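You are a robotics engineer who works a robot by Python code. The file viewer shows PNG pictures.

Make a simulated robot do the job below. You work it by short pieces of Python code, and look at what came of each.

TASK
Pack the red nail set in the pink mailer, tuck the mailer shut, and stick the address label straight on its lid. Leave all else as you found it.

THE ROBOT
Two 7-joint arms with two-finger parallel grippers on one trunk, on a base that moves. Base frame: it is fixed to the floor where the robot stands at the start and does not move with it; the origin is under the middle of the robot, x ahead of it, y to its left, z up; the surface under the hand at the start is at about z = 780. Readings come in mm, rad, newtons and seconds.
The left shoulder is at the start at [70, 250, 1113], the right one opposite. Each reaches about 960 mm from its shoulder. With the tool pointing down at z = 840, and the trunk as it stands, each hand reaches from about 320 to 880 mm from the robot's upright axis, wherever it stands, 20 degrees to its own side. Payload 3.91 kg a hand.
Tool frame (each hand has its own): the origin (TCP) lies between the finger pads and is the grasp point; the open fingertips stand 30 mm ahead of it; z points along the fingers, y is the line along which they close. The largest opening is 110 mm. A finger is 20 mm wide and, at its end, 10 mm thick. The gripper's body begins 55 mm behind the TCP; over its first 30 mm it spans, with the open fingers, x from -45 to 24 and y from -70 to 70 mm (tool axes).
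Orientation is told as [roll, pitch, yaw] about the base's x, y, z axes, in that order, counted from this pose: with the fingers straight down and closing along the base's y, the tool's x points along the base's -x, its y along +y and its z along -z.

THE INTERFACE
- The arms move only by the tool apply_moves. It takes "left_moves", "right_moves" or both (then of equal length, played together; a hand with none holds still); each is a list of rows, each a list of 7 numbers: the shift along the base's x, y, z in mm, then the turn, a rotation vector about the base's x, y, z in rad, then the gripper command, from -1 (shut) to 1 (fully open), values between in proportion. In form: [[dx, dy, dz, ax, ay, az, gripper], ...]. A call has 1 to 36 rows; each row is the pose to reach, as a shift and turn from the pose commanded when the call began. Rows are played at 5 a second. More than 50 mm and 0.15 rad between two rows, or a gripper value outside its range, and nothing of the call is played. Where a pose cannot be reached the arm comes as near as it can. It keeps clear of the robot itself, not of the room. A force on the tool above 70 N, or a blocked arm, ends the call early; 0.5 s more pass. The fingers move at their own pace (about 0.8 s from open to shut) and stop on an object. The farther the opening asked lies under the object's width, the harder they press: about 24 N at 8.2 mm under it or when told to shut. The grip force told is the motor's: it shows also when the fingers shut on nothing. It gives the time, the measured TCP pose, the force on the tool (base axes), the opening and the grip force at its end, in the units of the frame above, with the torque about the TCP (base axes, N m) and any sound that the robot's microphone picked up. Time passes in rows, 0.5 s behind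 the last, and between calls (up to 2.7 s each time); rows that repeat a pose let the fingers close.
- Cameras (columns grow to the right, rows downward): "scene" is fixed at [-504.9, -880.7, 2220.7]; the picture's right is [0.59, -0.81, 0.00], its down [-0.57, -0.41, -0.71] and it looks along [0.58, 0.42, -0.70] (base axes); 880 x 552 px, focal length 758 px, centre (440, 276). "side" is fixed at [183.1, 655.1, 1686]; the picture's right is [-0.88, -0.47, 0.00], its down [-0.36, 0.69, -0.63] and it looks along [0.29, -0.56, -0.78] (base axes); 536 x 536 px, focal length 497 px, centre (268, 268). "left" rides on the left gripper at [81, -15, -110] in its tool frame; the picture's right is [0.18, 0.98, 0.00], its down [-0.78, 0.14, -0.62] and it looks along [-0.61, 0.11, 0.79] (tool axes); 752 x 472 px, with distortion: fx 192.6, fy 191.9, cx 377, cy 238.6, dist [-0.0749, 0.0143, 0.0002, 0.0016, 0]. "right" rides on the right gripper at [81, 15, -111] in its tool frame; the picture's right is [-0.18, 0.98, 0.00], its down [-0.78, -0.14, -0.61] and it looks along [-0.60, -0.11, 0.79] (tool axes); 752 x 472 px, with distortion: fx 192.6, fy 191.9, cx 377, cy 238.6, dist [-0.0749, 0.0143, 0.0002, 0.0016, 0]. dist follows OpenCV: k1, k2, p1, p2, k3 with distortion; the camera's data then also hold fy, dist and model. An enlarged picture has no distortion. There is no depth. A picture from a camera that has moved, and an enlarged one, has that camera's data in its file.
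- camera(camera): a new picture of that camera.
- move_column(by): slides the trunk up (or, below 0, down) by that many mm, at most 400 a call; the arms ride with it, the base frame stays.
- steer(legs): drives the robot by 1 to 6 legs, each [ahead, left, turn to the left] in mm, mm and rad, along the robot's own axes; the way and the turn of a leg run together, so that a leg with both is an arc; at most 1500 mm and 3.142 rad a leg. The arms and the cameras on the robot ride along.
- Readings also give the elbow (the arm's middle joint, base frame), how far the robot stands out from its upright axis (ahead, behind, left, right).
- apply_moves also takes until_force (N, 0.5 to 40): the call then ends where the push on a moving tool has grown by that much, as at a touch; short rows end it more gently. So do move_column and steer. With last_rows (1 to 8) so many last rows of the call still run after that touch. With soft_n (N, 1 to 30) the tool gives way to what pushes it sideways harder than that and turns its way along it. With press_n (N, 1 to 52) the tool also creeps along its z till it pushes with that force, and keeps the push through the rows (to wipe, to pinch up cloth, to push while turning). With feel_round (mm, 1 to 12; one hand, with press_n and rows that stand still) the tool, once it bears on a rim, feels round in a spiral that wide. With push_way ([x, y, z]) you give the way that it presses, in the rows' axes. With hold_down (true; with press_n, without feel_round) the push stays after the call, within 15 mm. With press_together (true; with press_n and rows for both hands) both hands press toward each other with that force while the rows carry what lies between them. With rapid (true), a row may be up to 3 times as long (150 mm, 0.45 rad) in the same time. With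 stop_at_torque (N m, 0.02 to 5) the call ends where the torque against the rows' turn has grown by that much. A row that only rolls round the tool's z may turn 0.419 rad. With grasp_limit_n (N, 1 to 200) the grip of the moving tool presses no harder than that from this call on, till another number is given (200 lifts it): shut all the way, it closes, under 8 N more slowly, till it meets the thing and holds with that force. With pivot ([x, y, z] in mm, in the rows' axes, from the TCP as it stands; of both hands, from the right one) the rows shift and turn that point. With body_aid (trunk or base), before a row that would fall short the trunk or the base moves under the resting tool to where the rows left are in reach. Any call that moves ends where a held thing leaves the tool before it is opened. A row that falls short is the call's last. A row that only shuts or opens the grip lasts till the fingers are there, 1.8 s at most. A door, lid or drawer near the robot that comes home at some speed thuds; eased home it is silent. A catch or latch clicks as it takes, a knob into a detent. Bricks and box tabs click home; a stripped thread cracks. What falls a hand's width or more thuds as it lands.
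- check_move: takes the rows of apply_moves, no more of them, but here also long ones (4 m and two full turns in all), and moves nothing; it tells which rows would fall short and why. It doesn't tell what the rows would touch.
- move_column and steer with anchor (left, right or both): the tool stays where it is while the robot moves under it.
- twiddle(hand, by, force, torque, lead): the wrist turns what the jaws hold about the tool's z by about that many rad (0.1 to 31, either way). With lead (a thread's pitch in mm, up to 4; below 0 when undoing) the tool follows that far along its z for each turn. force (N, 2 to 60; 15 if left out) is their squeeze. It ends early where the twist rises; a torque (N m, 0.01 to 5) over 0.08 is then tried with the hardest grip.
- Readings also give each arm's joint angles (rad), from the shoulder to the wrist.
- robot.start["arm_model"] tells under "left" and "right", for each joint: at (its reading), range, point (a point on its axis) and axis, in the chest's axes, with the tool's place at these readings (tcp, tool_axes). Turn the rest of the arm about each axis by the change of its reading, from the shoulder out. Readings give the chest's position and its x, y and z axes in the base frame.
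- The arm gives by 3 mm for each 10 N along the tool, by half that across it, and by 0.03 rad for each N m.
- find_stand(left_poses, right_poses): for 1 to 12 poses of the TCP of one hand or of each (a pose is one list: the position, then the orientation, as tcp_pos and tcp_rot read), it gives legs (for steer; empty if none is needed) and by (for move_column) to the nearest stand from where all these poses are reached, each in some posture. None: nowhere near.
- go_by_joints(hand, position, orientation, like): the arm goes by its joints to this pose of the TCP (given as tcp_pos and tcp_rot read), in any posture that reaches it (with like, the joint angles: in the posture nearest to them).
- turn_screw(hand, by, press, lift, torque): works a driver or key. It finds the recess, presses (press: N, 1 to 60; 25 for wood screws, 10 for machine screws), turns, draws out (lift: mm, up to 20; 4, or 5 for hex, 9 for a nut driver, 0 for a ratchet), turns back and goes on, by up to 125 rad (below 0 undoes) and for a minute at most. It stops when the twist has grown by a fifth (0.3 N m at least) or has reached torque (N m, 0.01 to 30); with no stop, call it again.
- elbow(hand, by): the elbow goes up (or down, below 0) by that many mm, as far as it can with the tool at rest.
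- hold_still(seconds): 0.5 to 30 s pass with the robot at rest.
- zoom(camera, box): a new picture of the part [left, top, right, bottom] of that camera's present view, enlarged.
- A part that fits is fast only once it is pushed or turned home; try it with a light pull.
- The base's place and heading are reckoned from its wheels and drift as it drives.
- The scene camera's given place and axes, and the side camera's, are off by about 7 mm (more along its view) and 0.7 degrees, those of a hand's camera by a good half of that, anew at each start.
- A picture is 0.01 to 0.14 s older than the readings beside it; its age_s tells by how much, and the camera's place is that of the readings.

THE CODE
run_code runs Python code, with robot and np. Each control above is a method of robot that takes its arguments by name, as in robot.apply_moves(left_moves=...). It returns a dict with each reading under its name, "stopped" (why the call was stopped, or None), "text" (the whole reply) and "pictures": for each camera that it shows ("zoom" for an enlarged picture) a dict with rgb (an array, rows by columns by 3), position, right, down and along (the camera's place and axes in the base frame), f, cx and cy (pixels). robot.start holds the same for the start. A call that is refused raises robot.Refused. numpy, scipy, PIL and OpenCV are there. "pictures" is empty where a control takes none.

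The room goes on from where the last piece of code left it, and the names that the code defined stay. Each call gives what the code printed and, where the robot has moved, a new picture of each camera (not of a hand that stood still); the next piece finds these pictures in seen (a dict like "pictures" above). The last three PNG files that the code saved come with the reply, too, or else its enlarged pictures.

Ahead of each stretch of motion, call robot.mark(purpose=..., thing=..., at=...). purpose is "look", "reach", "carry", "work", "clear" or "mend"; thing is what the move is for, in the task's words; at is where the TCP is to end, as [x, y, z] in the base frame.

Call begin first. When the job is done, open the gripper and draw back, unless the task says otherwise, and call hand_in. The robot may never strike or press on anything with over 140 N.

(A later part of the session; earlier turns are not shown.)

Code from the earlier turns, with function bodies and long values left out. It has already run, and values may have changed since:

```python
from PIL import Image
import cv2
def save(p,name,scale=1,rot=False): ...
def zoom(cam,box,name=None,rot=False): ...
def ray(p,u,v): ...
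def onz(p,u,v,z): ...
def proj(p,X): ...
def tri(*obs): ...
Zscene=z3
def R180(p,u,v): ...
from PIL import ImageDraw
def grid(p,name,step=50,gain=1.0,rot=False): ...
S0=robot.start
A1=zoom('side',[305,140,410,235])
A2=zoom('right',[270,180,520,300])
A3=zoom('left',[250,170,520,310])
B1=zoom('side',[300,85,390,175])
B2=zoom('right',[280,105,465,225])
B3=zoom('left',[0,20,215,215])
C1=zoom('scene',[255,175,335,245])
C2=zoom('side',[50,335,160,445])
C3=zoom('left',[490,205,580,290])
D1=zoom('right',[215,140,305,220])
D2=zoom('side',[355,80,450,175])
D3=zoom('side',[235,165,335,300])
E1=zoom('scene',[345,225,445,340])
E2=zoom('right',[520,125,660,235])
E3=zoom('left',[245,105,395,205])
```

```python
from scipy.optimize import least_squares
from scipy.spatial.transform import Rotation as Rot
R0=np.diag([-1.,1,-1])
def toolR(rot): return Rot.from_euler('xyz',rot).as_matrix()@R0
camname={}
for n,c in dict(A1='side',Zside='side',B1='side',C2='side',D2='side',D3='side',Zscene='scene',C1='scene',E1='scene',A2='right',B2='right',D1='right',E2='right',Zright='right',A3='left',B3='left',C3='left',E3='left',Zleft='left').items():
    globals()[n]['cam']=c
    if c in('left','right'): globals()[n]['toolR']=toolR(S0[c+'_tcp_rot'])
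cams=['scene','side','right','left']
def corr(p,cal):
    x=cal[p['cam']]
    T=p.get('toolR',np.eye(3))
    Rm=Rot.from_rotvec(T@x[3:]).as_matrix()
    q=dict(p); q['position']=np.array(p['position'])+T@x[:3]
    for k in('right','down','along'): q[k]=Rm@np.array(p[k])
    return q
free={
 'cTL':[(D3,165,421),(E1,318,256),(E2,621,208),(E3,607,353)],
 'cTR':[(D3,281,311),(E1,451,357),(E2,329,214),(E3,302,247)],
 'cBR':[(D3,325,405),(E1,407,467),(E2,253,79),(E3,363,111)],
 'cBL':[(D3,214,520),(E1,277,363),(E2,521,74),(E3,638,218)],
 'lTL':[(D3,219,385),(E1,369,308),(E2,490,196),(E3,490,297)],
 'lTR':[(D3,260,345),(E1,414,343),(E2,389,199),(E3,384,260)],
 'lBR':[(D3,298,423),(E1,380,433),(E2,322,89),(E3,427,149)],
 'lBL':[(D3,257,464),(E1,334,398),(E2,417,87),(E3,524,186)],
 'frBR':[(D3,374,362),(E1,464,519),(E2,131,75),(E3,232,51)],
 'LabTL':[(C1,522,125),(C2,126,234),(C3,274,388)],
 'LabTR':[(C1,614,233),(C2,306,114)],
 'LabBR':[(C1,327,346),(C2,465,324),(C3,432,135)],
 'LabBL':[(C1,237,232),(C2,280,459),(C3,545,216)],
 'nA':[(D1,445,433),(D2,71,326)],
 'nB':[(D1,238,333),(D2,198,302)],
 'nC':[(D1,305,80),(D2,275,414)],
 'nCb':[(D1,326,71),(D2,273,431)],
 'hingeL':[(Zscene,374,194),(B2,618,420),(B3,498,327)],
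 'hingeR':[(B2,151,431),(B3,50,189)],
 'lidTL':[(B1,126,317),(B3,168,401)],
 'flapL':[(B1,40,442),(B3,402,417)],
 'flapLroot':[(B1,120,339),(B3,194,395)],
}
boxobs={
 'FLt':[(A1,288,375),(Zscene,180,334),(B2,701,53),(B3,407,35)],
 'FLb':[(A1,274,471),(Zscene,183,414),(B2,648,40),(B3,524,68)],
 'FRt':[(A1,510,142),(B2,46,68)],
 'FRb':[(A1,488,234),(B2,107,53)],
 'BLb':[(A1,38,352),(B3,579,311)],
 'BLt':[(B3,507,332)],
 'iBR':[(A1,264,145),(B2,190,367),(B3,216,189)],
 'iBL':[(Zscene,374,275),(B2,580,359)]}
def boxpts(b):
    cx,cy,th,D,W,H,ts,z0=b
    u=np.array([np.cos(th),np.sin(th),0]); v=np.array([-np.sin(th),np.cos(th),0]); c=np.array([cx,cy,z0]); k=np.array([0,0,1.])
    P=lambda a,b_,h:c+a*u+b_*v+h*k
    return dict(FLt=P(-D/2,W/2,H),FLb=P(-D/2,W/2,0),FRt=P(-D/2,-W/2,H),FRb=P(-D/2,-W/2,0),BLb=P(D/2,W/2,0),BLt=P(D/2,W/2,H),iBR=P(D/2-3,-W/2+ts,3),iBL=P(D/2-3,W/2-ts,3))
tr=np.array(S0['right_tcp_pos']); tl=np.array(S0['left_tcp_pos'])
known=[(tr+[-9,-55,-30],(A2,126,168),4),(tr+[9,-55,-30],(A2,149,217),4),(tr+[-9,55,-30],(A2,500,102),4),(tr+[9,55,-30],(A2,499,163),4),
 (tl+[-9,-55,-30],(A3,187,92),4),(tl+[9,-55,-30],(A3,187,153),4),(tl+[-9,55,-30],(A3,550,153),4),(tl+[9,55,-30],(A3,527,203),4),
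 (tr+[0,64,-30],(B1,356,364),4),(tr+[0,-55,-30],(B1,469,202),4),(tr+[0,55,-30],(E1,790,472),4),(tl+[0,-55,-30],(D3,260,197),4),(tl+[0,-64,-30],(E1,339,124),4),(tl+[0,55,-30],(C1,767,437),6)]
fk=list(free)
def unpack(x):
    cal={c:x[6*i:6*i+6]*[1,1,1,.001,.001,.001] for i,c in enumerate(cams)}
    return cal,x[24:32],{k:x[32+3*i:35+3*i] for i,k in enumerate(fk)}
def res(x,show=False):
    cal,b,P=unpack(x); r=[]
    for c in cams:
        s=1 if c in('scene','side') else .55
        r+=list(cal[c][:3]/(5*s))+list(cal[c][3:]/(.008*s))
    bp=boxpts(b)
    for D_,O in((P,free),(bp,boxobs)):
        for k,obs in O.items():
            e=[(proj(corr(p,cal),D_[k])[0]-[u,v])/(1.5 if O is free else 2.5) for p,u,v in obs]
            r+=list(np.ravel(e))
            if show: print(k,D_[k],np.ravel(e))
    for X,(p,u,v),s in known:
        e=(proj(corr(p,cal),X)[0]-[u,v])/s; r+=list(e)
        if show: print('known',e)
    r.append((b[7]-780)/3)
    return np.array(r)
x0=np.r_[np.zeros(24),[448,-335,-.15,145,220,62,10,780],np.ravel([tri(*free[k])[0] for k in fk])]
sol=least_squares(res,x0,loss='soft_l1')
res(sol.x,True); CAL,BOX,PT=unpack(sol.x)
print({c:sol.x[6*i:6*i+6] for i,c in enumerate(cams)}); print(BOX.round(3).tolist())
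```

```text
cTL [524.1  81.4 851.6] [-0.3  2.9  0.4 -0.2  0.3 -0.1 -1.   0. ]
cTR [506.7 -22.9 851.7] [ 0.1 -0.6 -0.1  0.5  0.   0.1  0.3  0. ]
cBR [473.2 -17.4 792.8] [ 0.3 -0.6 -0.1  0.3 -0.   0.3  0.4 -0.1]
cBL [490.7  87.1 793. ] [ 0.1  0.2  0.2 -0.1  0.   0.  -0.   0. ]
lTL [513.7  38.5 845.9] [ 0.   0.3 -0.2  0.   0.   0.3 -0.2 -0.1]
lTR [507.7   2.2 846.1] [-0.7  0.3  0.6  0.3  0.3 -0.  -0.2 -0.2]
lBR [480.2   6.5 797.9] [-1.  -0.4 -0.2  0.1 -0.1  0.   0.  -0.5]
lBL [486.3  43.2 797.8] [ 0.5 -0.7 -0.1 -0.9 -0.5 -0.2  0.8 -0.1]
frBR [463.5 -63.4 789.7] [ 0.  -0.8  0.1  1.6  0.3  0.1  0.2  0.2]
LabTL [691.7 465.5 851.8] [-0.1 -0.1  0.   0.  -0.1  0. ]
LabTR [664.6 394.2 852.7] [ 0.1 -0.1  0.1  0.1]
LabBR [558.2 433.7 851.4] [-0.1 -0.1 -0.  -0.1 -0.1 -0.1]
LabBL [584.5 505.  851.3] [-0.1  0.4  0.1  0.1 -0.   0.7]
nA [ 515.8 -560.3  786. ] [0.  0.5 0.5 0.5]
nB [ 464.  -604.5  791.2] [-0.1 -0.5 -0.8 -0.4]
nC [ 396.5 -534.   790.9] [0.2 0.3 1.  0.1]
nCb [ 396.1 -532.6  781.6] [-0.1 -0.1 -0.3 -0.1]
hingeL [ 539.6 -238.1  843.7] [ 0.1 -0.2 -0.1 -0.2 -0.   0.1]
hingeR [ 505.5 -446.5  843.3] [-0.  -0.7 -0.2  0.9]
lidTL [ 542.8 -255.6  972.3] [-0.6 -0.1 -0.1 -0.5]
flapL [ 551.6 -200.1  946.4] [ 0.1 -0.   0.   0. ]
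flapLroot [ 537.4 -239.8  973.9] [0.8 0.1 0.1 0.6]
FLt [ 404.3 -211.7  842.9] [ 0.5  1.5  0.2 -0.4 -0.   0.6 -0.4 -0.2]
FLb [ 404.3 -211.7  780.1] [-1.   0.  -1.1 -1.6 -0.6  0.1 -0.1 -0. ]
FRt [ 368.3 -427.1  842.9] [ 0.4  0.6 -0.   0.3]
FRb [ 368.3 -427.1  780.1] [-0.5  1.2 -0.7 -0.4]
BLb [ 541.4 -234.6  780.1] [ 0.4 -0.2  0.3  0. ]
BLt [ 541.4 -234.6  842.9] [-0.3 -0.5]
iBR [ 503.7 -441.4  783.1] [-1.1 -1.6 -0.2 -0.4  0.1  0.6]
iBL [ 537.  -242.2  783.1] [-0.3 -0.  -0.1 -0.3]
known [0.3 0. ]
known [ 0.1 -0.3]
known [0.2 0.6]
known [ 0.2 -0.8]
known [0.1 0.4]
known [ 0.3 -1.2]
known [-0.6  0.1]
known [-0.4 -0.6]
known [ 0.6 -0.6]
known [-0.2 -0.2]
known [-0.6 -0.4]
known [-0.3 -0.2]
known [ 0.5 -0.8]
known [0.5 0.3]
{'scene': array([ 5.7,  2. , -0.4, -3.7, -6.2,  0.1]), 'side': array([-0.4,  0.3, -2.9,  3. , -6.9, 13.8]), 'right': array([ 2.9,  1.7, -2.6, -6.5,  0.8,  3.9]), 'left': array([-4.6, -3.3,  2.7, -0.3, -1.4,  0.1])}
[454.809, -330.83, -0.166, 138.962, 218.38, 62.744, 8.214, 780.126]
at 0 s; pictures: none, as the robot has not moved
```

```python
th=BOX[2]; U=np.array([np.cos(th),np.sin(th),0]); V=np.array([-np.sin(th),np.cos(th),0]); K=np.array([0,0,1.]); C=np.array([BOX[0],BOX[1],780.])
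def toB(X): X=np.array(X)-C; return np.array([X@U,X@V,X@K])
def frB(a,b,h): return C+a*U+b*V+h*K
def onplane(p,u,v,P0,n):
    o,d=ray(corr(p,CAL),u,v); return o+d*((P0-o)@n)/(d@n)
def cz(p,u,v,z): return onz(corr(p,CAL),u,v,z)
for k in ('hingeL','hingeR','lidTL','flapL','flapLroot'): print(k,toB(PT[k]))
for vv in (99,102,105):
    print(vv,[toB(onplane(*o,frB(0,vv,0),V)) for o in free['lidTL']])
for z in (789,790,791,792):
    q=np.array([cz(D1,*uv,z) for uv in [(445,433),(238,333),(305,80),(535,215)]])
    print(z,q[:,:2].ravel(),np.linalg.norm(q-np.roll(q,1,0),axis=1))
    q=np.array([cz(D2,*uv,z) for uv in [(71,326),(198,302),(275,414)]]); print('   ',q[:,:2].ravel())
print('cover',tri((corr(D1,CAL),223,343),(corr(D2,CAL),203,289)),tri((corr(D1,CAL),438,446),(corr(D2,CAL),74,310)))
for z in (796,798,800): print(z,[cz(D1,*uv,z) for uv in [(438,446),(223,343),(291,83)]])
def zc(cam,box,name=None,gain=1.5,st=None):
    p=zoom(cam,box); p['cam']=cam
    if cam in('left','right'): p['toolR']=toolR((st or LAST)[cam+'_tcp_rot'])
    if name: grid(p,name,gain=gain)
    return p
LAST=S0
F1=zc('right',[225,195,345,295],'a.png',2)
F2=zc('left',[0,110,200,215],'b.png',2)
F3=zc('scene',[505,300,565,350],'c.png',2)
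```

```text
hingeL [ 68.4 105.5  63.7]
hingeR [  69.1 -105.7   63.3]
lidTL [ 74.3  88.7 192.3]
flapL [ 73.9 145.  166.4]
flapLroot [ 66.4 103.4 193.9]
99 [array([ 67.8,  99. , 201. ]), array([ 68.5,  99. , 198.1])]
102 [array([ 66. , 102. , 203.6]), array([ 66.8, 102. , 199.8])]
105 [array([ 64.2, 105. , 206.1]), array([ 65. , 105. , 201.5])]
789 [ 514.2 -557.9  464.8 -606.5  396.5 -535.3  446.1 -487.6] [97.8 69.3 98.7 68.8]
    [ 515.4 -556.6  464.  -607.3  397.7 -536.3]
790 [ 513.7 -557.1  464.5 -605.6  396.4 -534.6  445.9 -487. ] [97.5 69.1 98.4 68.6]
    [ 515.  -555.2  463.7 -605.9  397.5 -535. ]
791 [ 513.3 -556.4  464.2 -604.7  396.3 -533.9  445.6 -486.5] [97.2 68.9 98.1 68.4]
    [ 514.7 -553.9  463.4 -604.5  397.3 -533.6]
792 [ 512.8 -555.6  463.9 -603.9  396.2 -533.2  445.4 -486. ] [96.9 68.7 97.8 68.2]
    [ 514.3 -552.5  463.1 -603.1  397.  -532.3]
cover (array([ 462.8, -603.3,  800.5]), array([0.8, 0.8])) (array([ 514.7, -555.9,  799.1]), array([0.6, 0.6]))
796 [array([ 515.5, -558. ,  796. ]), array([ 465. , -607.6,  796. ]), array([ 395.8, -535. ,  796. ])]
798 [array([ 514.6, -556.5,  798. ]), array([ 464.4, -605.8,  798. ]), array([ 395.6, -533.6,  798. ])]
800 [array([ 513.6, -555. ,  800. ]), array([ 463.8, -604. ,  800. ]), array([ 395.4, -532.3,  800. ])]
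at 0 s; pictures: a.png, b.png, c.png
```

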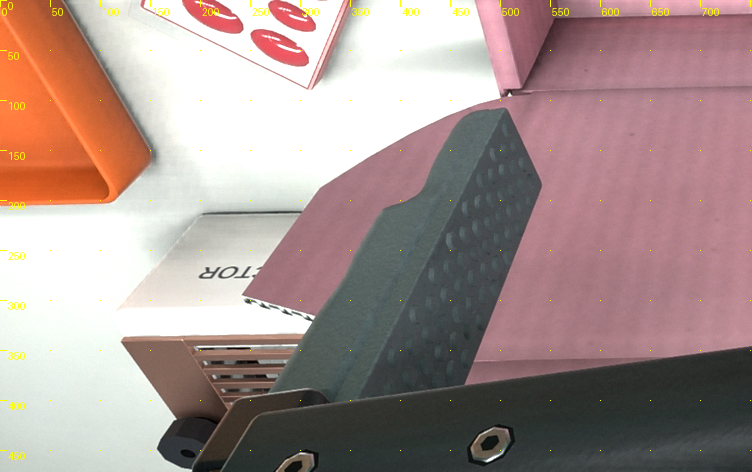

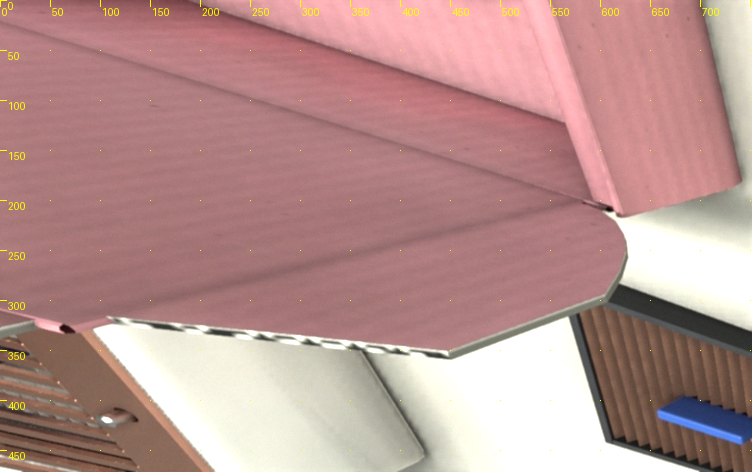

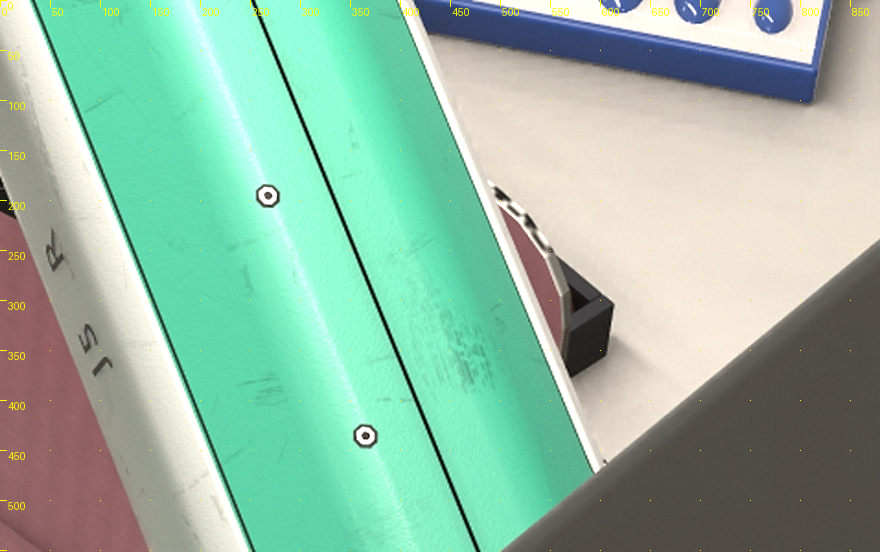

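```python
def rect(p,P0,e1,e2,r1,r2,s=3,gain=1.6,step=20):
    a=np.arange(r1[0],r1[1],np.sign(r1[1]-r1[0])/s); b=np.arange(r2[0],r2[1],np.sign(r2[1]-r2[0])/s)
    A,Bm=np.meshgrid(a,b); X=np.array(P0)+A[...,None]*e1+Bm[...,None]*e2
    uv=proj(corr(p,CAL),X.reshape(-1,3)).reshape(A.shape+(2,)).astype(np.float32)
    im=cv2.remap(np.asarray(p['rgb']).astype(np.uint8),uv[...,0],uv[...,1],cv2.INTER_CUBIC)
    im=Image.fromarray(np.clip(im*float(gain),0,255).astype(np.uint8)); d=ImageDraw.Draw(im)
    g1=[x for x in range(-2000,2000,step) if min(r1)<=x<=max(r1)]; g2=[x for x in range(-2000,2000,step) if min(r2)<=x<=max(r2)]
    for x in g1:
        d.text((abs(x-r1[0])*s,0),str(x),fill=(255,255,0))
        for y in g2:
            u,v=abs(x-r1[0])*s,abs(y-r2[0])*s; d.ellipse([u-.7,v-.7,u+.7,v+.7],fill=(255,255,0))
    for y in g2: d.text((0,abs(y-r2[0])*s),str(y),fill=(255,255,0))
    return im
G1=zc('side',[295,80,385,200]); G2=zc('left',[0,60,200,215]); G3=zc('right',[225,190,500,290])
for g,n in((G1,'a'),(G2,'b'),(G3,'c')): rect(g,frB(66.5,0,0),V,K,(180,-180),(280,40),s=2.5).save(n+'.png')
print([toB(onplane(F3,u,v,frB(68,0,0),U)) for u,v in[(491,182),(520,210),(549,250),(566,295),(567,350)]])
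```

```text
[array([ 68. , -71.7, 257.9]), array([ 68. , -79.2, 255.9]), array([ 68. , -87.1, 250.7]), array([ 68. , -92.5, 242.2]), array([ 68. , -94.7, 228. ])]
at 0 s; pictures: a.png, b.png, c.png
```

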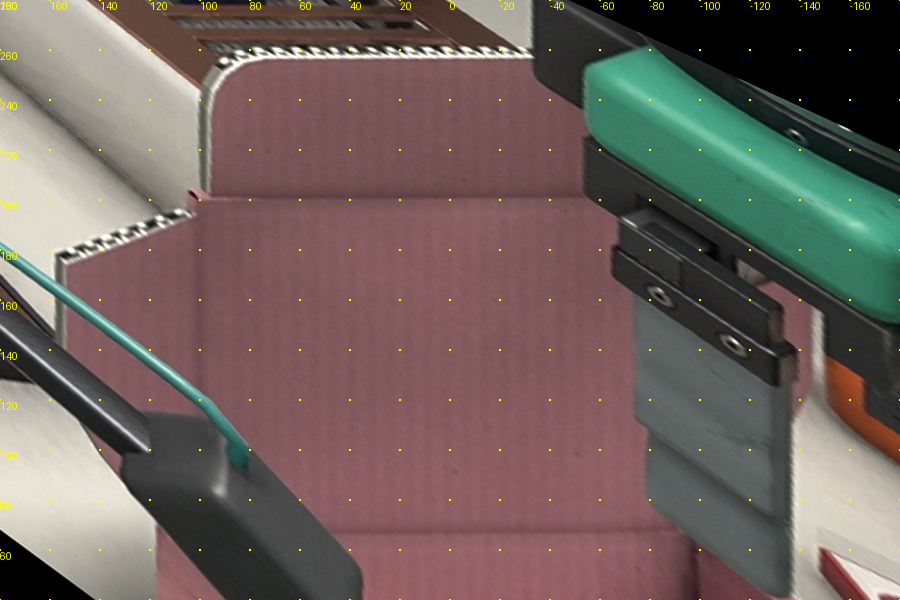

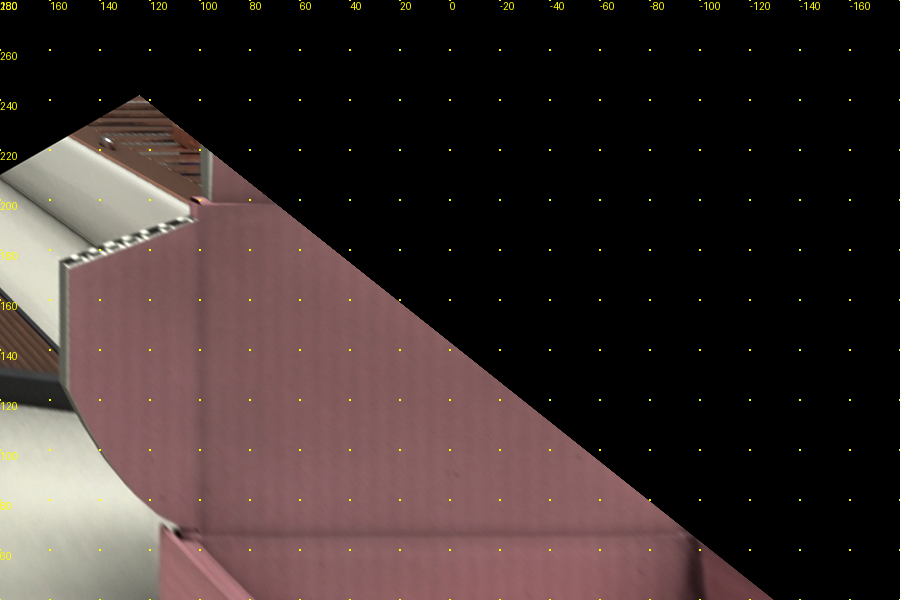

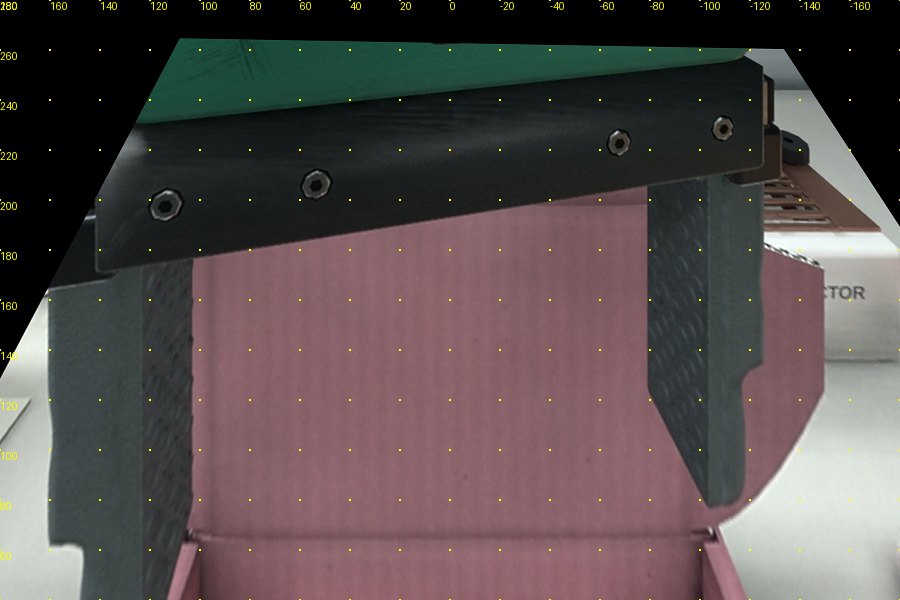

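```python
import itertools
def gboxes(hand,w):
    s=1 if hand=='right' else -1
    B=[((-10,10),(w/2,w/2+10),(5,30)),((-10,10),(-w/2-10,-w/2),(5,30)),
       ((-11,11),(w/2,w/2+15),(-55,5)),((-11,11),(-w/2-15,-w/2),(-55,5)),
       ((-16,16),(-58,58),(-75,-55)),
       ((-20,24),(-60,60),(-105,-75)),
       ((-45,-15),(-30,30),(-125,-70)),
       ((68,104),(s*15-20,s*15+20),(-138,-98)),
       ((-42,42),(-42,42),(-235,-105))]
    return B
def drawboxes(p,boxes,pos,R,name,gain=1.8):
    im=Image.fromarray(np.clip(p['rgb']*float(gain),0,255).astype(np.uint8)); d=ImageDraw.Draw(im); q=corr(p,CAL)
    for b in boxes:
        cs=list(itertools.product(*b))
        uv=proj(q,np.array(pos)+np.array(cs)@R.T)
        for i in range(8):
            for j in range(i):
                if bin(i^j).count('1')==1: d.line([tuple(uv[i]),tuple(uv[j])],fill=(255,255,0))
    im.save(name)
H1=zc('scene',[300,140,400,255]); H2=zc('side',[335,10,445,155]); H3=zc('scene',[435,235,535,330])
drawboxes(H1,gboxes('left',110),tl,R0,'a.png'); drawboxes(H2,gboxes('right',110),tr,R0,'b.png'); drawboxes(H3,gboxes('right',110),tr,R0,'c.png')
# card plane
cp=np.array([PT[k] for k in('cTL','cTR','cBR','cBL','frBR')]); cn=np.linalg.svd(cp-cp.mean(0))[2][2]; c0=cp.mean(0)
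for k in S0['pictures']:
    S0['pictures'][k]['cam']=k
    if k in('left','right'): S0['pictures'][k]['toolR']=R0
PS=S0['pictures']
cardTR=onplane(E1,683,33,c0,cn); cardBR=onplane(E1,470,543,c0,cn); cardTL=onplane(PS['side'],107,263,c0,cn); cardBL=onplane(PS['scene'],301,257,c0,cn)
for X in(cardTR,cardBR,cardTL,cardBL): print(X,toB(X))
print('dust collector',toB(cz(F1,203,213,780)),toB(cz(F2,425,455,780)),'filter',toB(cz(F2,607,443,790)),toB(cz(F2,574,310,790)))
print('table edge',toB(cz(A1,333,535,780)),toB(cz(A1,535,305,780)),cz(A1,333,535,780),cz(A1,535,305,780),cz(PS['side'],137,510,780))
```

```text
[ 606.9  -97.  1043.9] [111.4 255.7 263.9]
[458.2 -71.3 782.7] [-39.5 256.6   2.7]
[ 677.9  318.9 1046.3] [112.8 677.6 266.3]
[526.6 337.3 782.7] [-39.5 670.8   2.7]
dust collector [ 170.9 -301.     0. ] [ 311.5 -111.9    0. ] filter [253.1   8.1  10. ] [163.7  20.2  10. ]
table edge [-115.1  127.6    0. ] [-114.9  -77.2    0. ] [ 362.4 -186.   780. ] [ 328.7 -388.   780. ] [484.  576.7 780. ]
at 0 s; pictures: a.png, b.png, c.png
```

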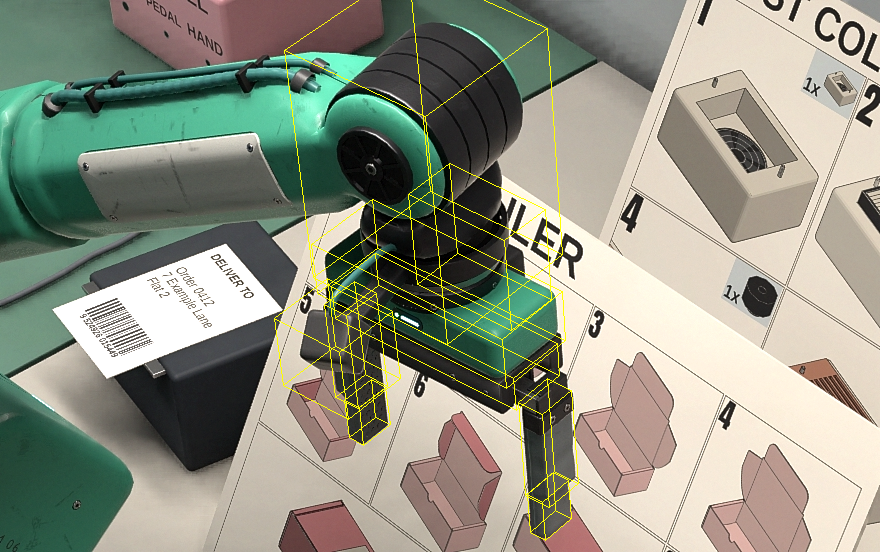

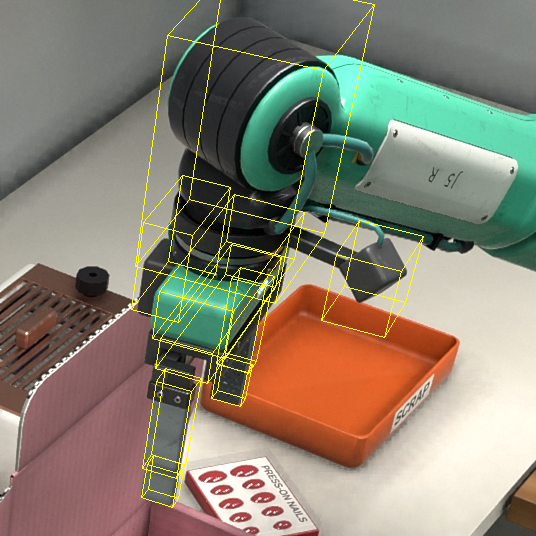

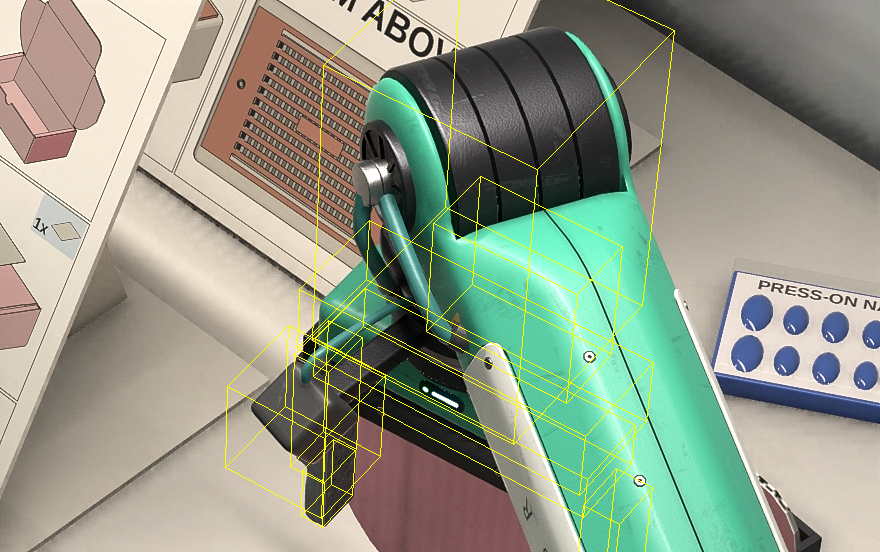

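```python
from scipy.interpolate import PchipInterpolator
from scipy.spatial.transform import Slerp
def Rz(a): return Rot.from_rotvec([0,0,a]).as_matrix()
def Rax(ax,a): return Rot.from_rotvec(np.array(ax,float)/np.linalg.norm(ax)*a).as_matrix()
def down(yaw): return Rz(yaw)@R0
CMD={h:[np.array(S0[h+'_tcp_pos'],float),toolR(S0[h+'_tcp_rot']),110.] for h in('left','right')}
def path(start,wps,n=None,v=36,w=0.12,ease=True):
    P=[start]+list(wps)
    d=[max(np.linalg.norm(np.array(b[0])-a[0])/v,Rot.from_matrix(b[1]@a[1].T).magnitude()/w,0.3) for a,b in zip(P,P[1:])]
    t=np.r_[0,np.cumsum(d)]
    fp=PchipInterpolator(t,np.array([p[0] for p in P])); fr=Slerp(t,Rot.from_matrix([p[1] for p in P]))
    if n is None: n=int(np.ceil(t[-1]*1.12))+1
    s=np.arange(1,n+1)/n
    if ease: s=0.5*s+0.5*(3*s*s-2*s**3)
    tt=np.clip(s*t[-1],0,t[-1])
    return [[fp(x),fr(x).as_matrix(),float(np.interp(x,t,[p[2] for p in P]))] for x in tt]
def torows(h,poses):
    p0,Rc,_=CMD[h]
    return [[*map(float,np.array(p)-p0),*map(float,Rot.from_matrix(R@Rc.T).as_rotvec()),float(np.clip(w/55-1,-1,1))] for p,R,w in poses]
def steps(h,poses):
    P=[CMD[h]]+list(poses)
    return len(poses),round(max(np.linalg.norm(np.array(b[0])-a[0]) for a,b in zip(P,P[1:])),1),round(max(Rot.from_matrix(b[1]@a[1].T).magnitude() for a,b in zip(P,P[1:])),3)
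def check(**hp): return robot.check_move(**{h+'_moves':torows(h,p) for h,p in hp.items()})['text']
def report(r,hands=('left','right')):
    print('t',r['time_s'],'stopped:',r['stopped'],{k:v for k,v in r.items() if 'sound' in k or 'heard' in k})
    for h in hands:
        print(' ',h,r[h+'_tcp_pos'],'B',toB(r[h+'_tcp_pos']),r[h+'_tcp_rot'],'F',r[h+'_contact_force'],'M',r[h+'_moment'],'w',r[h+'_grip_width'],r[h+'_gripper_force'],'elbow',r[h+'_elbow'],'q',r[h+'_joint angles'])
def go(left=None,right=None,quiet=False,**kw):
    global LAST
    hp={h:p for h,p in(('left',left),('right',right)) if p}
    r=robot.apply_moves(**{h+'_moves':torows(h,p) for h,p in hp.items()},**kw); LAST=r
    for h,p in hp.items():
        e=np.linalg.norm(np.array(r[h+'_tcp_pos'])-p[-1][0])
        if r['stopped'] or 'press_n' in kw or e>6: CMD[h]=[np.array(r[h+'_tcp_pos'],float),toolR(r[h+'_tcp_rot']),p[-1][2]]
        else: CMD[h]=[np.array(p[-1][0],float),p[-1][1],p[-1][2]]
    if not quiet: report(r,hp)
    return r
def quad(a,b,c,d,s=4):
    a,b,c,d=map(np.array,(a,b,c,d)); n=int(np.linalg.norm(b-a)/s)+2; m=int(np.linalg.norm(d-a)/s)+2
    u,v=np.meshgrid(np.linspace(0,1,n),np.linspace(0,1,m)); u=u.reshape(-1,1); v=v.reshape(-1,1)
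    return (1-u)*(1-v)*a+u*(1-v)*b+u*v*c+(1-u)*v*d
HA,HH=68.,64.3
def lidpt(s,v,d,phi): return frB(HA-s*np.cos(phi)-d*np.sin(phi),v,HH+s*np.sin(phi)-d*np.cos(phi))
def obstacles(phi=np.pi/2,aL=0,aR=0,beta=0):
    O={}
    O['walls']=np.vstack([quad(frB(-69.5,s*v,0),frB(69.5,s*v,0),frB(69.5,s*v,63),frB(-69.5,s*v,63)) for s in(1,-1) for v in(101,109)]+[quad(frB(a,-109,0),frB(a,109,0),frB(a,109,63),frB(a,-109,63)) for a in(-69.5,-66.5,66.5,69.5)])
    O['lid']=np.vstack([quad(lidpt(0,-99,d,phi),lidpt(0,99,d,phi),lidpt(134,99,d,phi),lidpt(134,-99,d,phi)) for d in(-1.5,1.5)])
    O['tuck']=np.array([lidpt(134+r*np.cos(beta),v,r*np.sin(beta),phi) for r in np.linspace(0,57,15) for v in np.linspace(-95,95,48) if max(abs(v)-73,0)**2+max(r-35,0)**2<=22.1**2])
    for n,s_,al in(('flapL',1,aL),('flapR',-1,aR)):
        O[n]=np.array([lidpt(s,s_*(98.5+r*np.cos(al)),r*np.sin(al),phi) for r in np.linspace(0,53,14) for s in np.linspace(np.interp(r,[0,8,21,37,53],[4,5,15,35,58]),128-r*.36,25)])
    O['card']=quad(cardBR,cardBL,cardTL,cardTR,8)
    return O
def dist(h,pose,pts):
    q=(pts-pose[0])@pose[1]; best=(1e9,-1)
    for i,b in enumerate(gboxes(h,pose[2])):
        b=np.array(b,float)
        if i==8:
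            e=np.stack([np.hypot(q[:,0],q[:,1])-45,np.maximum(b[2,0]-q[:,2],q[:,2]-b[2,1])],1)
        else: e=np.maximum(b[:,0]-q,q-b[:,1])
        d=(np.linalg.norm(np.maximum(e,0),axis=1)+np.minimum(e.max(1),0)).min()
        if d<best[0]: best=(round(float(d),1),i)
    return best
def clear(h,poses,O):
    return {k:min((*dist(h,p,pts),j) for j,p in enumerate(poses)) for k,pts in O.items()}
NS=np.array([[513.8,-555.5],[464,-604.6],[396.5,-533.8],[445.8,-485.8]]); nc=NS.mean(0)
la=(NS[1]-NS[2]+NS[0]-NS[3]); nyaw=np.arctan2(la[1],la[0]); print(nc,nyaw,toB([*nc,800]))
Rn=down(nyaw); gp=np.array([*nc,813.5])-1.5*Rn[:,1]
pk=path(CMD['right'],[[frB(-2,-130,205),down(-.5),100],[gp-10*Rn[:,1]+[0,0,75],Rn,92],[gp,Rn,90]])
print(steps('right',pk),clear('right',pk,obstacles())); print(check(right=pk))
```

```text
[ 455.  -544.9] -0.8035121240088824 [  35.6 -211.1   20. ]
(13, np.float64(39.6), 0.109) {'walls': (48.6, 2, 12), 'lid': (28.9, 2, 6), 'tuck': (32.7, 2, 6), 'flapL': (87.1, 0, 0), 'flapR': (8.7, 5, 12), 'card': (215.0, 2, 0)}
every row is in reach
at 0 s; pictures: scene, side
```

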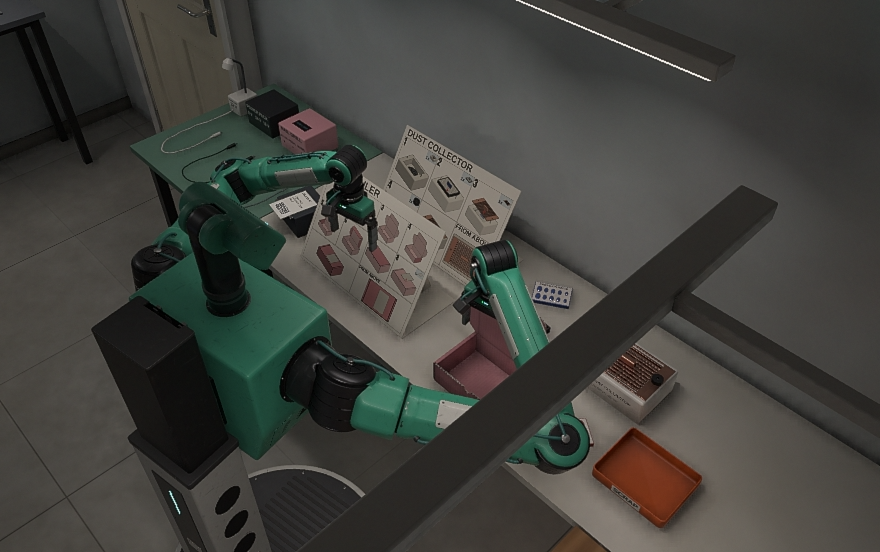

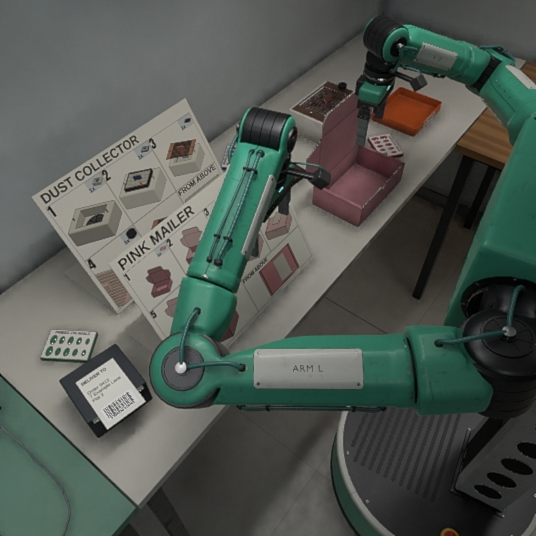

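```python
print('tray edge',toB(cz(D1,60,170,810)),toB(cz(D1,228,468,810)))
robot.mark(purpose='reach',thing='red nail set',at=gp.tolist())
r=go(right=pk)
print(r['text'])
```

```text
tray edge [  -5.4 -279.5   30. ] [  96.4 -281.3   30. ]
t 3.8 stopped: None {}
  right [452.5, -546.3, 816.5] B [  33.3 -212.9   36.5] [-0.001, -0.001, -0.803] F [-0.8, -0.2, 0.1] M [0.0, -0.03, -0.02] w 92.1 0.0 elbow [103.9, -647.0, 1094.2] q [0.822, 1.518, -1.072, 1.864, -1.684, 1.342, -1.99]
time_s: 3.8
left_tcp_pos: [491.6, 92.6, 1031.4]
left_tcp_rot: [0.002, 0.001, 0.0]
left_contact_force: [0.2, 0.2, 0.7]
left_moment: [-0.01, 0.0, -0.01]
left_grip_width: 110.3
left_gripper_force: 0.0
left_joint angles: [1.412, 0.492, -1.077, 1.97, 1.6, -2.011, 1.449]
left_elbow: [425.3, 422.5, 1065.7]
right_tcp_pos: [452.5, -546.3, 816.5]
right_tcp_rot: [-0.001, -0.001, -0.803]
right_contact_force: [-0.8, -0.2, 0.1]
right_moment: [0.0, -0.03, -0.02]
right_grip_width: 92.1
right_gripper_force: 0.0
right_joint angles: [0.822, 1.518, -1.072, 1.864, -1.684, 1.342, -1.99]
right_elbow: [103.9, -647.0, 1094.2]
right joints allow a turn about the tool's z of: [4.887, -0.873]
trunk travel left (down, up): [-548.0, 392.0]
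robot x, y, heading: [-1.6, 1.8, 0.003]
stands out: [537.0, 290.0, 502.0, 717.0]
chest position: [2.9, -1.0, 1113.7]
chest axes: [[1.0, 0.0, -0.0031], [0.0, 1.0, 0.0014], [0.0031, -0.0014, 1.0]]
at 4 s; pictures: scene, right, side
```

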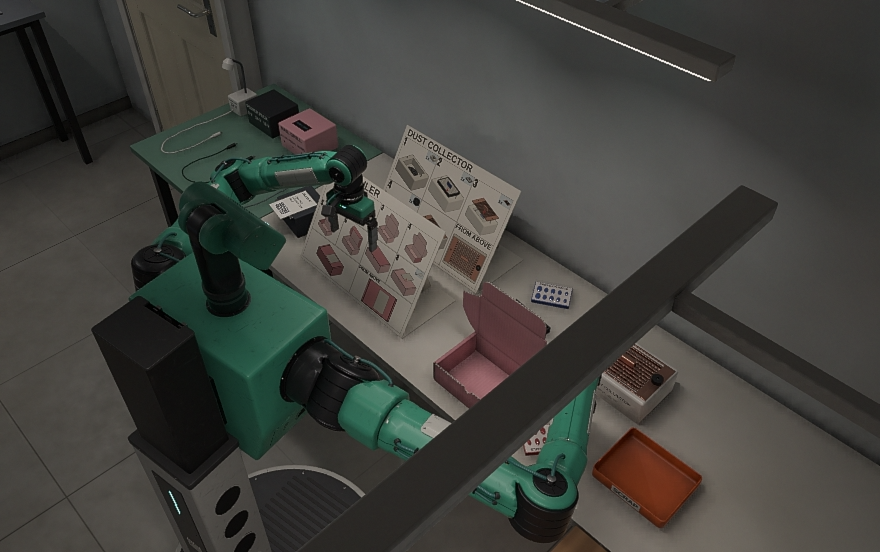

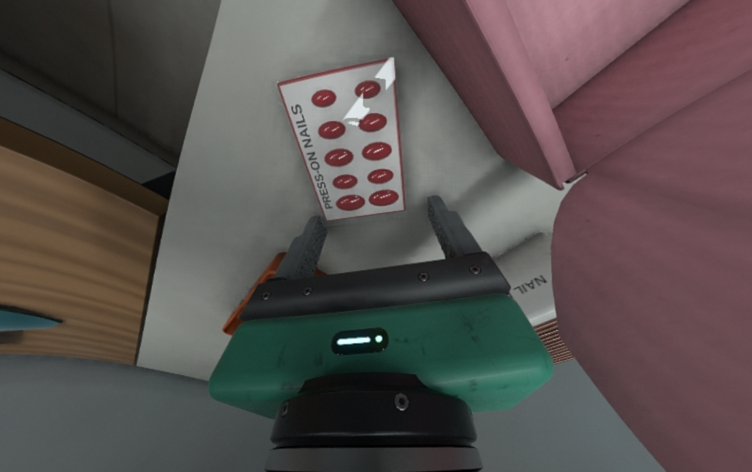

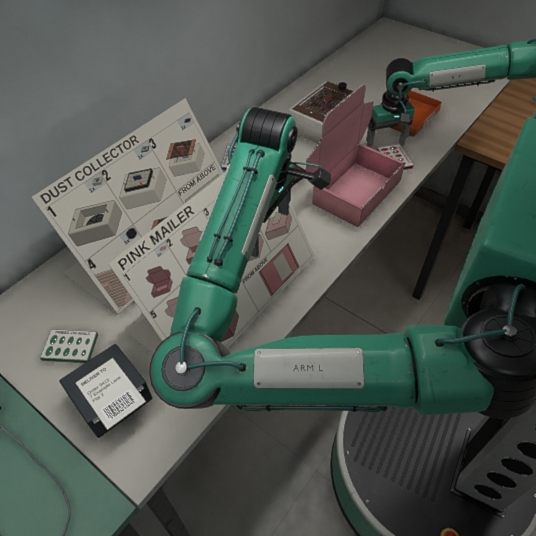

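```python
def tag(S,st=None):
    for k,p in S.items():
        p['cam']=k
        if k in('left','right'):
            # tool axes from the camera's own axes
            p0=PS[k]; M0=np.array([p0['right'],p0['down'],p0['along']]).T; M=np.array([p['right'],p['down'],p['along']]).T
            p['toolR']=Rot.from_matrix(M@M0.T).as_matrix()@toolR(S0[k+'_tcp_rot'])
    return S
def zc(cam,box,name=None,gain=1.5):
    p=zoom(cam,box); tag({cam:p})
    if name: grid(p,name,gain=gain)
    return p
tag(seen); p=seen['right']; print(p['position'],p['age_s'])
q=np.array([cz(p,*uv,791) for uv in [(404,210),(327,221),(277,83),(395,57)]]); print(q,np.linalg.norm(q-np.roll(q,1,0),axis=1))
I1=zc('right',[250,40,480,250],'a.png'); I2=zc('side',[350,95,440,185],'b.png'); I3=zc('scene',[490,400,590,470],'c.png',2)
```

```text
[ 408.4 -476.5  926.6] 0.102
[[ 469.8 -526.1  791. ]
 [ 421.5 -570.6  791. ]
 [ 355.8 -499.1  791. ]
 [ 406.5 -453.   791. ]] [96.7 65.7 97.1 68.6]
at 4 s; pictures: a.png, b.png, c.png
```

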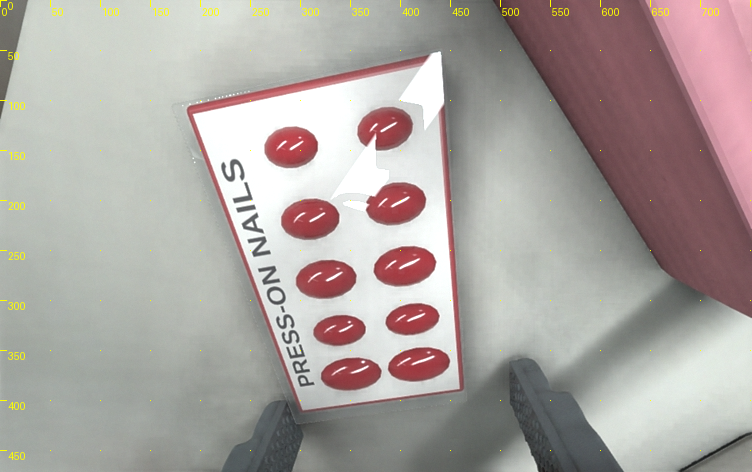

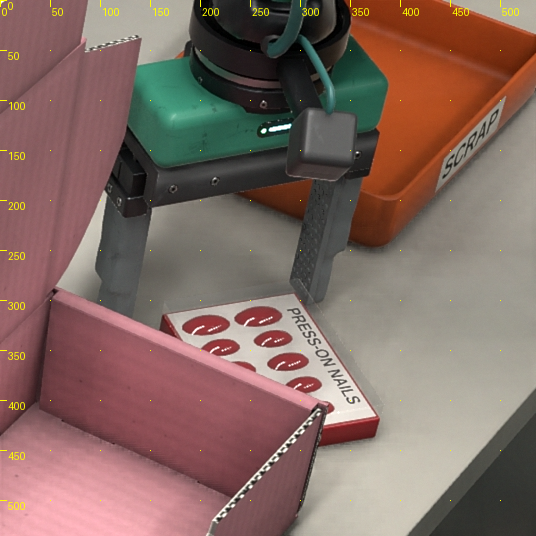

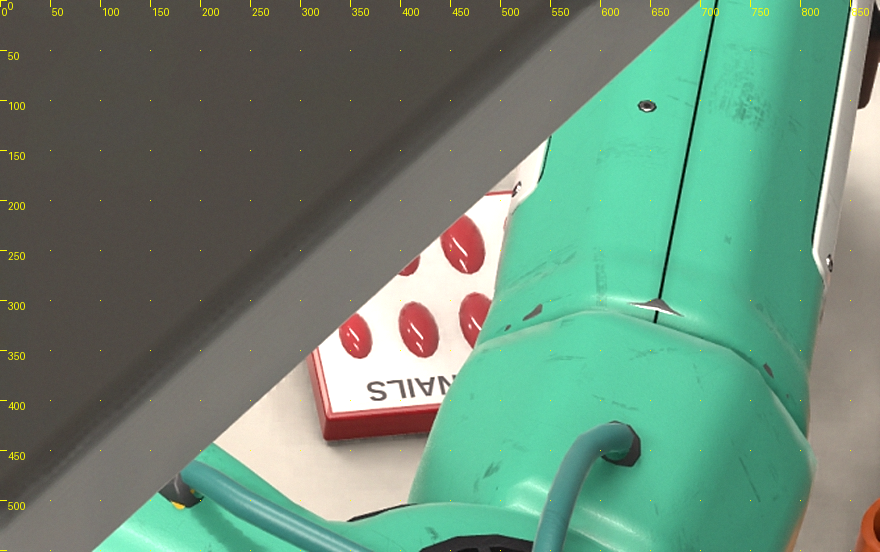

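```python
def overlay(p,segs,name,gain=1.6):
    im=Image.fromarray(np.clip(p['rgb']*float(gain),0,255).astype(np.uint8)); d=ImageDraw.Draw(im); q=corr(p,CAL)
    for s in segs:
        s=np.array(s); pts=np.vstack([np.linspace(a,b,12) for a,b in zip(s,s[1:])])
        ok=((pts-q['position'])@q['along'])>5
        for (u,v) in proj(q,pts[ok]): d.ellipse([u-1,v-1,u+1,v+1],fill=(255,255,0))
    im.save(name)
def boxsegs():
    c=[(-69.5,109.2),(69.5,109.2),(69.5,-109.2),(-69.5,-109.2),(-69.5,109.2)]
    return [[frB(a,v,h) for a,v in c] for h in(0,62.8)]
nc=q.mean(0)[:2]; la=q[0]-q[3]+q[1]-q[2]; nyaw=np.arctan2(la[1],la[0]); print(nc,nyaw)
print([cz(I2,*uv,791) for uv in [(162,315),(295,293),(379,418)]])
J1=zc('side',[300,80,430,235]); overlay(J1,boxsegs()+[np.vstack([q,q[:1]])],'a.png')
J2=zc('scene',[420,270,570,410]); overlay(J2,boxsegs()+[[lidpt(s,v,1.5,np.pi/2) for s,v in[(4,99),(58,151),(109,151),(128,99),(134,95),(191,95),(191,-95),(134,-95),(134,95)]]],'b.png')
Rn=down(nyaw); gp=np.array([*nc,813.])
pk=path(CMD['right'],[[gp-44*Rn[:,0],Rn,92],[gp,Rn,92]],v=16)
print(steps('right',pk),clear('right',pk,obstacles())); print([ (Rn.T@(x[0]-gp)) for x in pk])
```

```text
[ 413.4 -512.2] -0.8420010894138524
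[array([ 472.7, -522. ,  791. ]), array([ 421.8, -568.5,  791. ]), array([ 356. , -496.4,  791. ])]
(5, np.float64(14.0), 0.029) {'walls': (22.3, 2, 4), 'lid': (55.1, 2, 4), 'tuck': (75.2, 8, 4), 'flapL': (230.4, 5, 4), 'flapR': (14.4, 5, 0), 'card': (361.2, 7, 4)}
[array([-46. ,   1.7,  -0.1]), array([-36.9,  -4. ,   0. ]), array([-23.9,  -5.9,   0. ]), array([-10.1,  -3.7,   0. ]), array([0., 0., 0.])]
at 4 s; pictures: a.png, b.png
```

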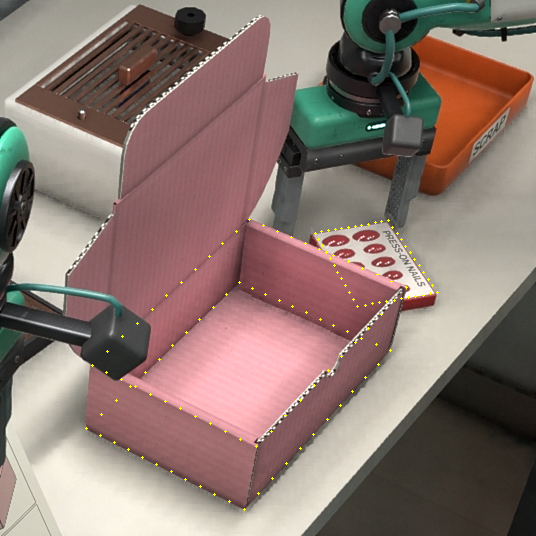

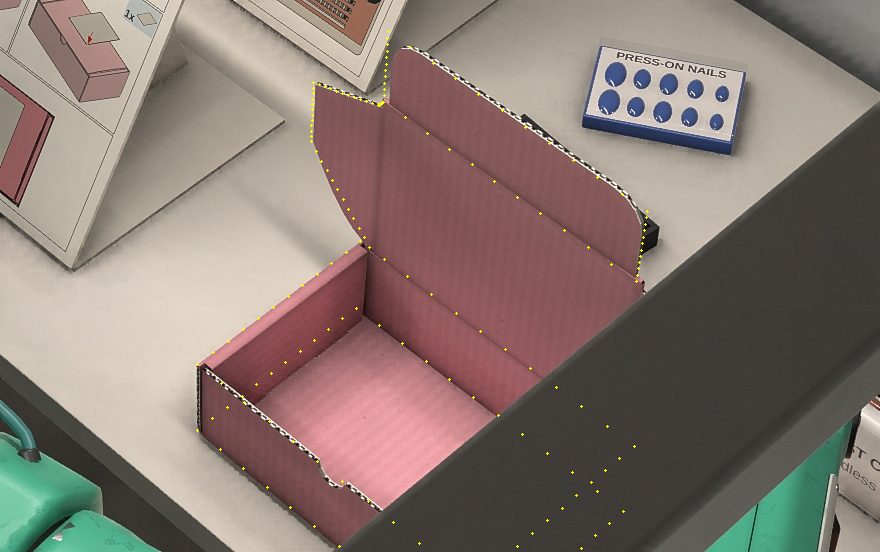

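```python
def path(start,wps,n=None,v=36,w=0.11,ease=True,smooth=0.6,T=None):
    P=[start]+list(wps)
    d=T or [max(np.linalg.norm(np.array(b[0])-a[0])/v,Rot.from_matrix(b[1]@a[1].T).magnitude()/w,0.3) for a,b in zip(P,P[1:])]
    t=np.r_[0,np.cumsum(d)]; X=np.array([p[0] for p in P],float); fr=Slerp(t,Rot.from_matrix([p[1] for p in P]))
    def fp(x):
        hw=min(smooth,x,t[-1]-x); xs=np.linspace(x-hw,x+hw,11)
        return np.array([np.interp(xs,t,X[:,i]).mean() for i in range(3)])
    if n is None: n=int(np.ceil(t[-1]*1.12))+1
    s=np.arange(1,n+1)/n
    if ease: s=0.35*s+0.65*(3*s*s-2*s**3)
    tt=np.clip(s*t[-1],0,t[-1])
    return [[fp(x),fr(x).as_matrix(),float(np.interp(x,t,[p[2] for p in P]))] for x in tt]
gp=np.array([*(nc+[.5,1.2]),811.])
pk=path(CMD['right'],[[gp-44*Rn[:,0],Rn,92],[gp,Rn,92]],v=16)
print([ (Rn.T@(x[0]-gp)) for x in pk])
robot.mark(purpose='reach',thing='red nail set',at=gp.tolist())
r=go(right=pk+[[gp,Rn,92],[gp,Rn,0]])
```

```text
[array([-46.7,   2.5,  -1. ]), array([-34.8,   0. ,  -0. ]), array([-20.4,   0. ,   0. ]), array([-7.6,  0. ,  0. ]), array([0., 0., 0.])]
t 6.0 stopped: None {}
  right [413.7, -510.7, 813.6] B [ -10.8 -184.2   33.6] [-0.002, 0.0, -0.843] F [0.4, 0.0, 1.7] M [-0.01, -0.07, -0.05] w 68.9 24.0 elbow [85.0, -650.6, 1110.8] q [0.78, 1.585, -1.093, 2.026, -1.705, 1.29, -1.836]
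at 6 s; pictures: scene, right, side
```

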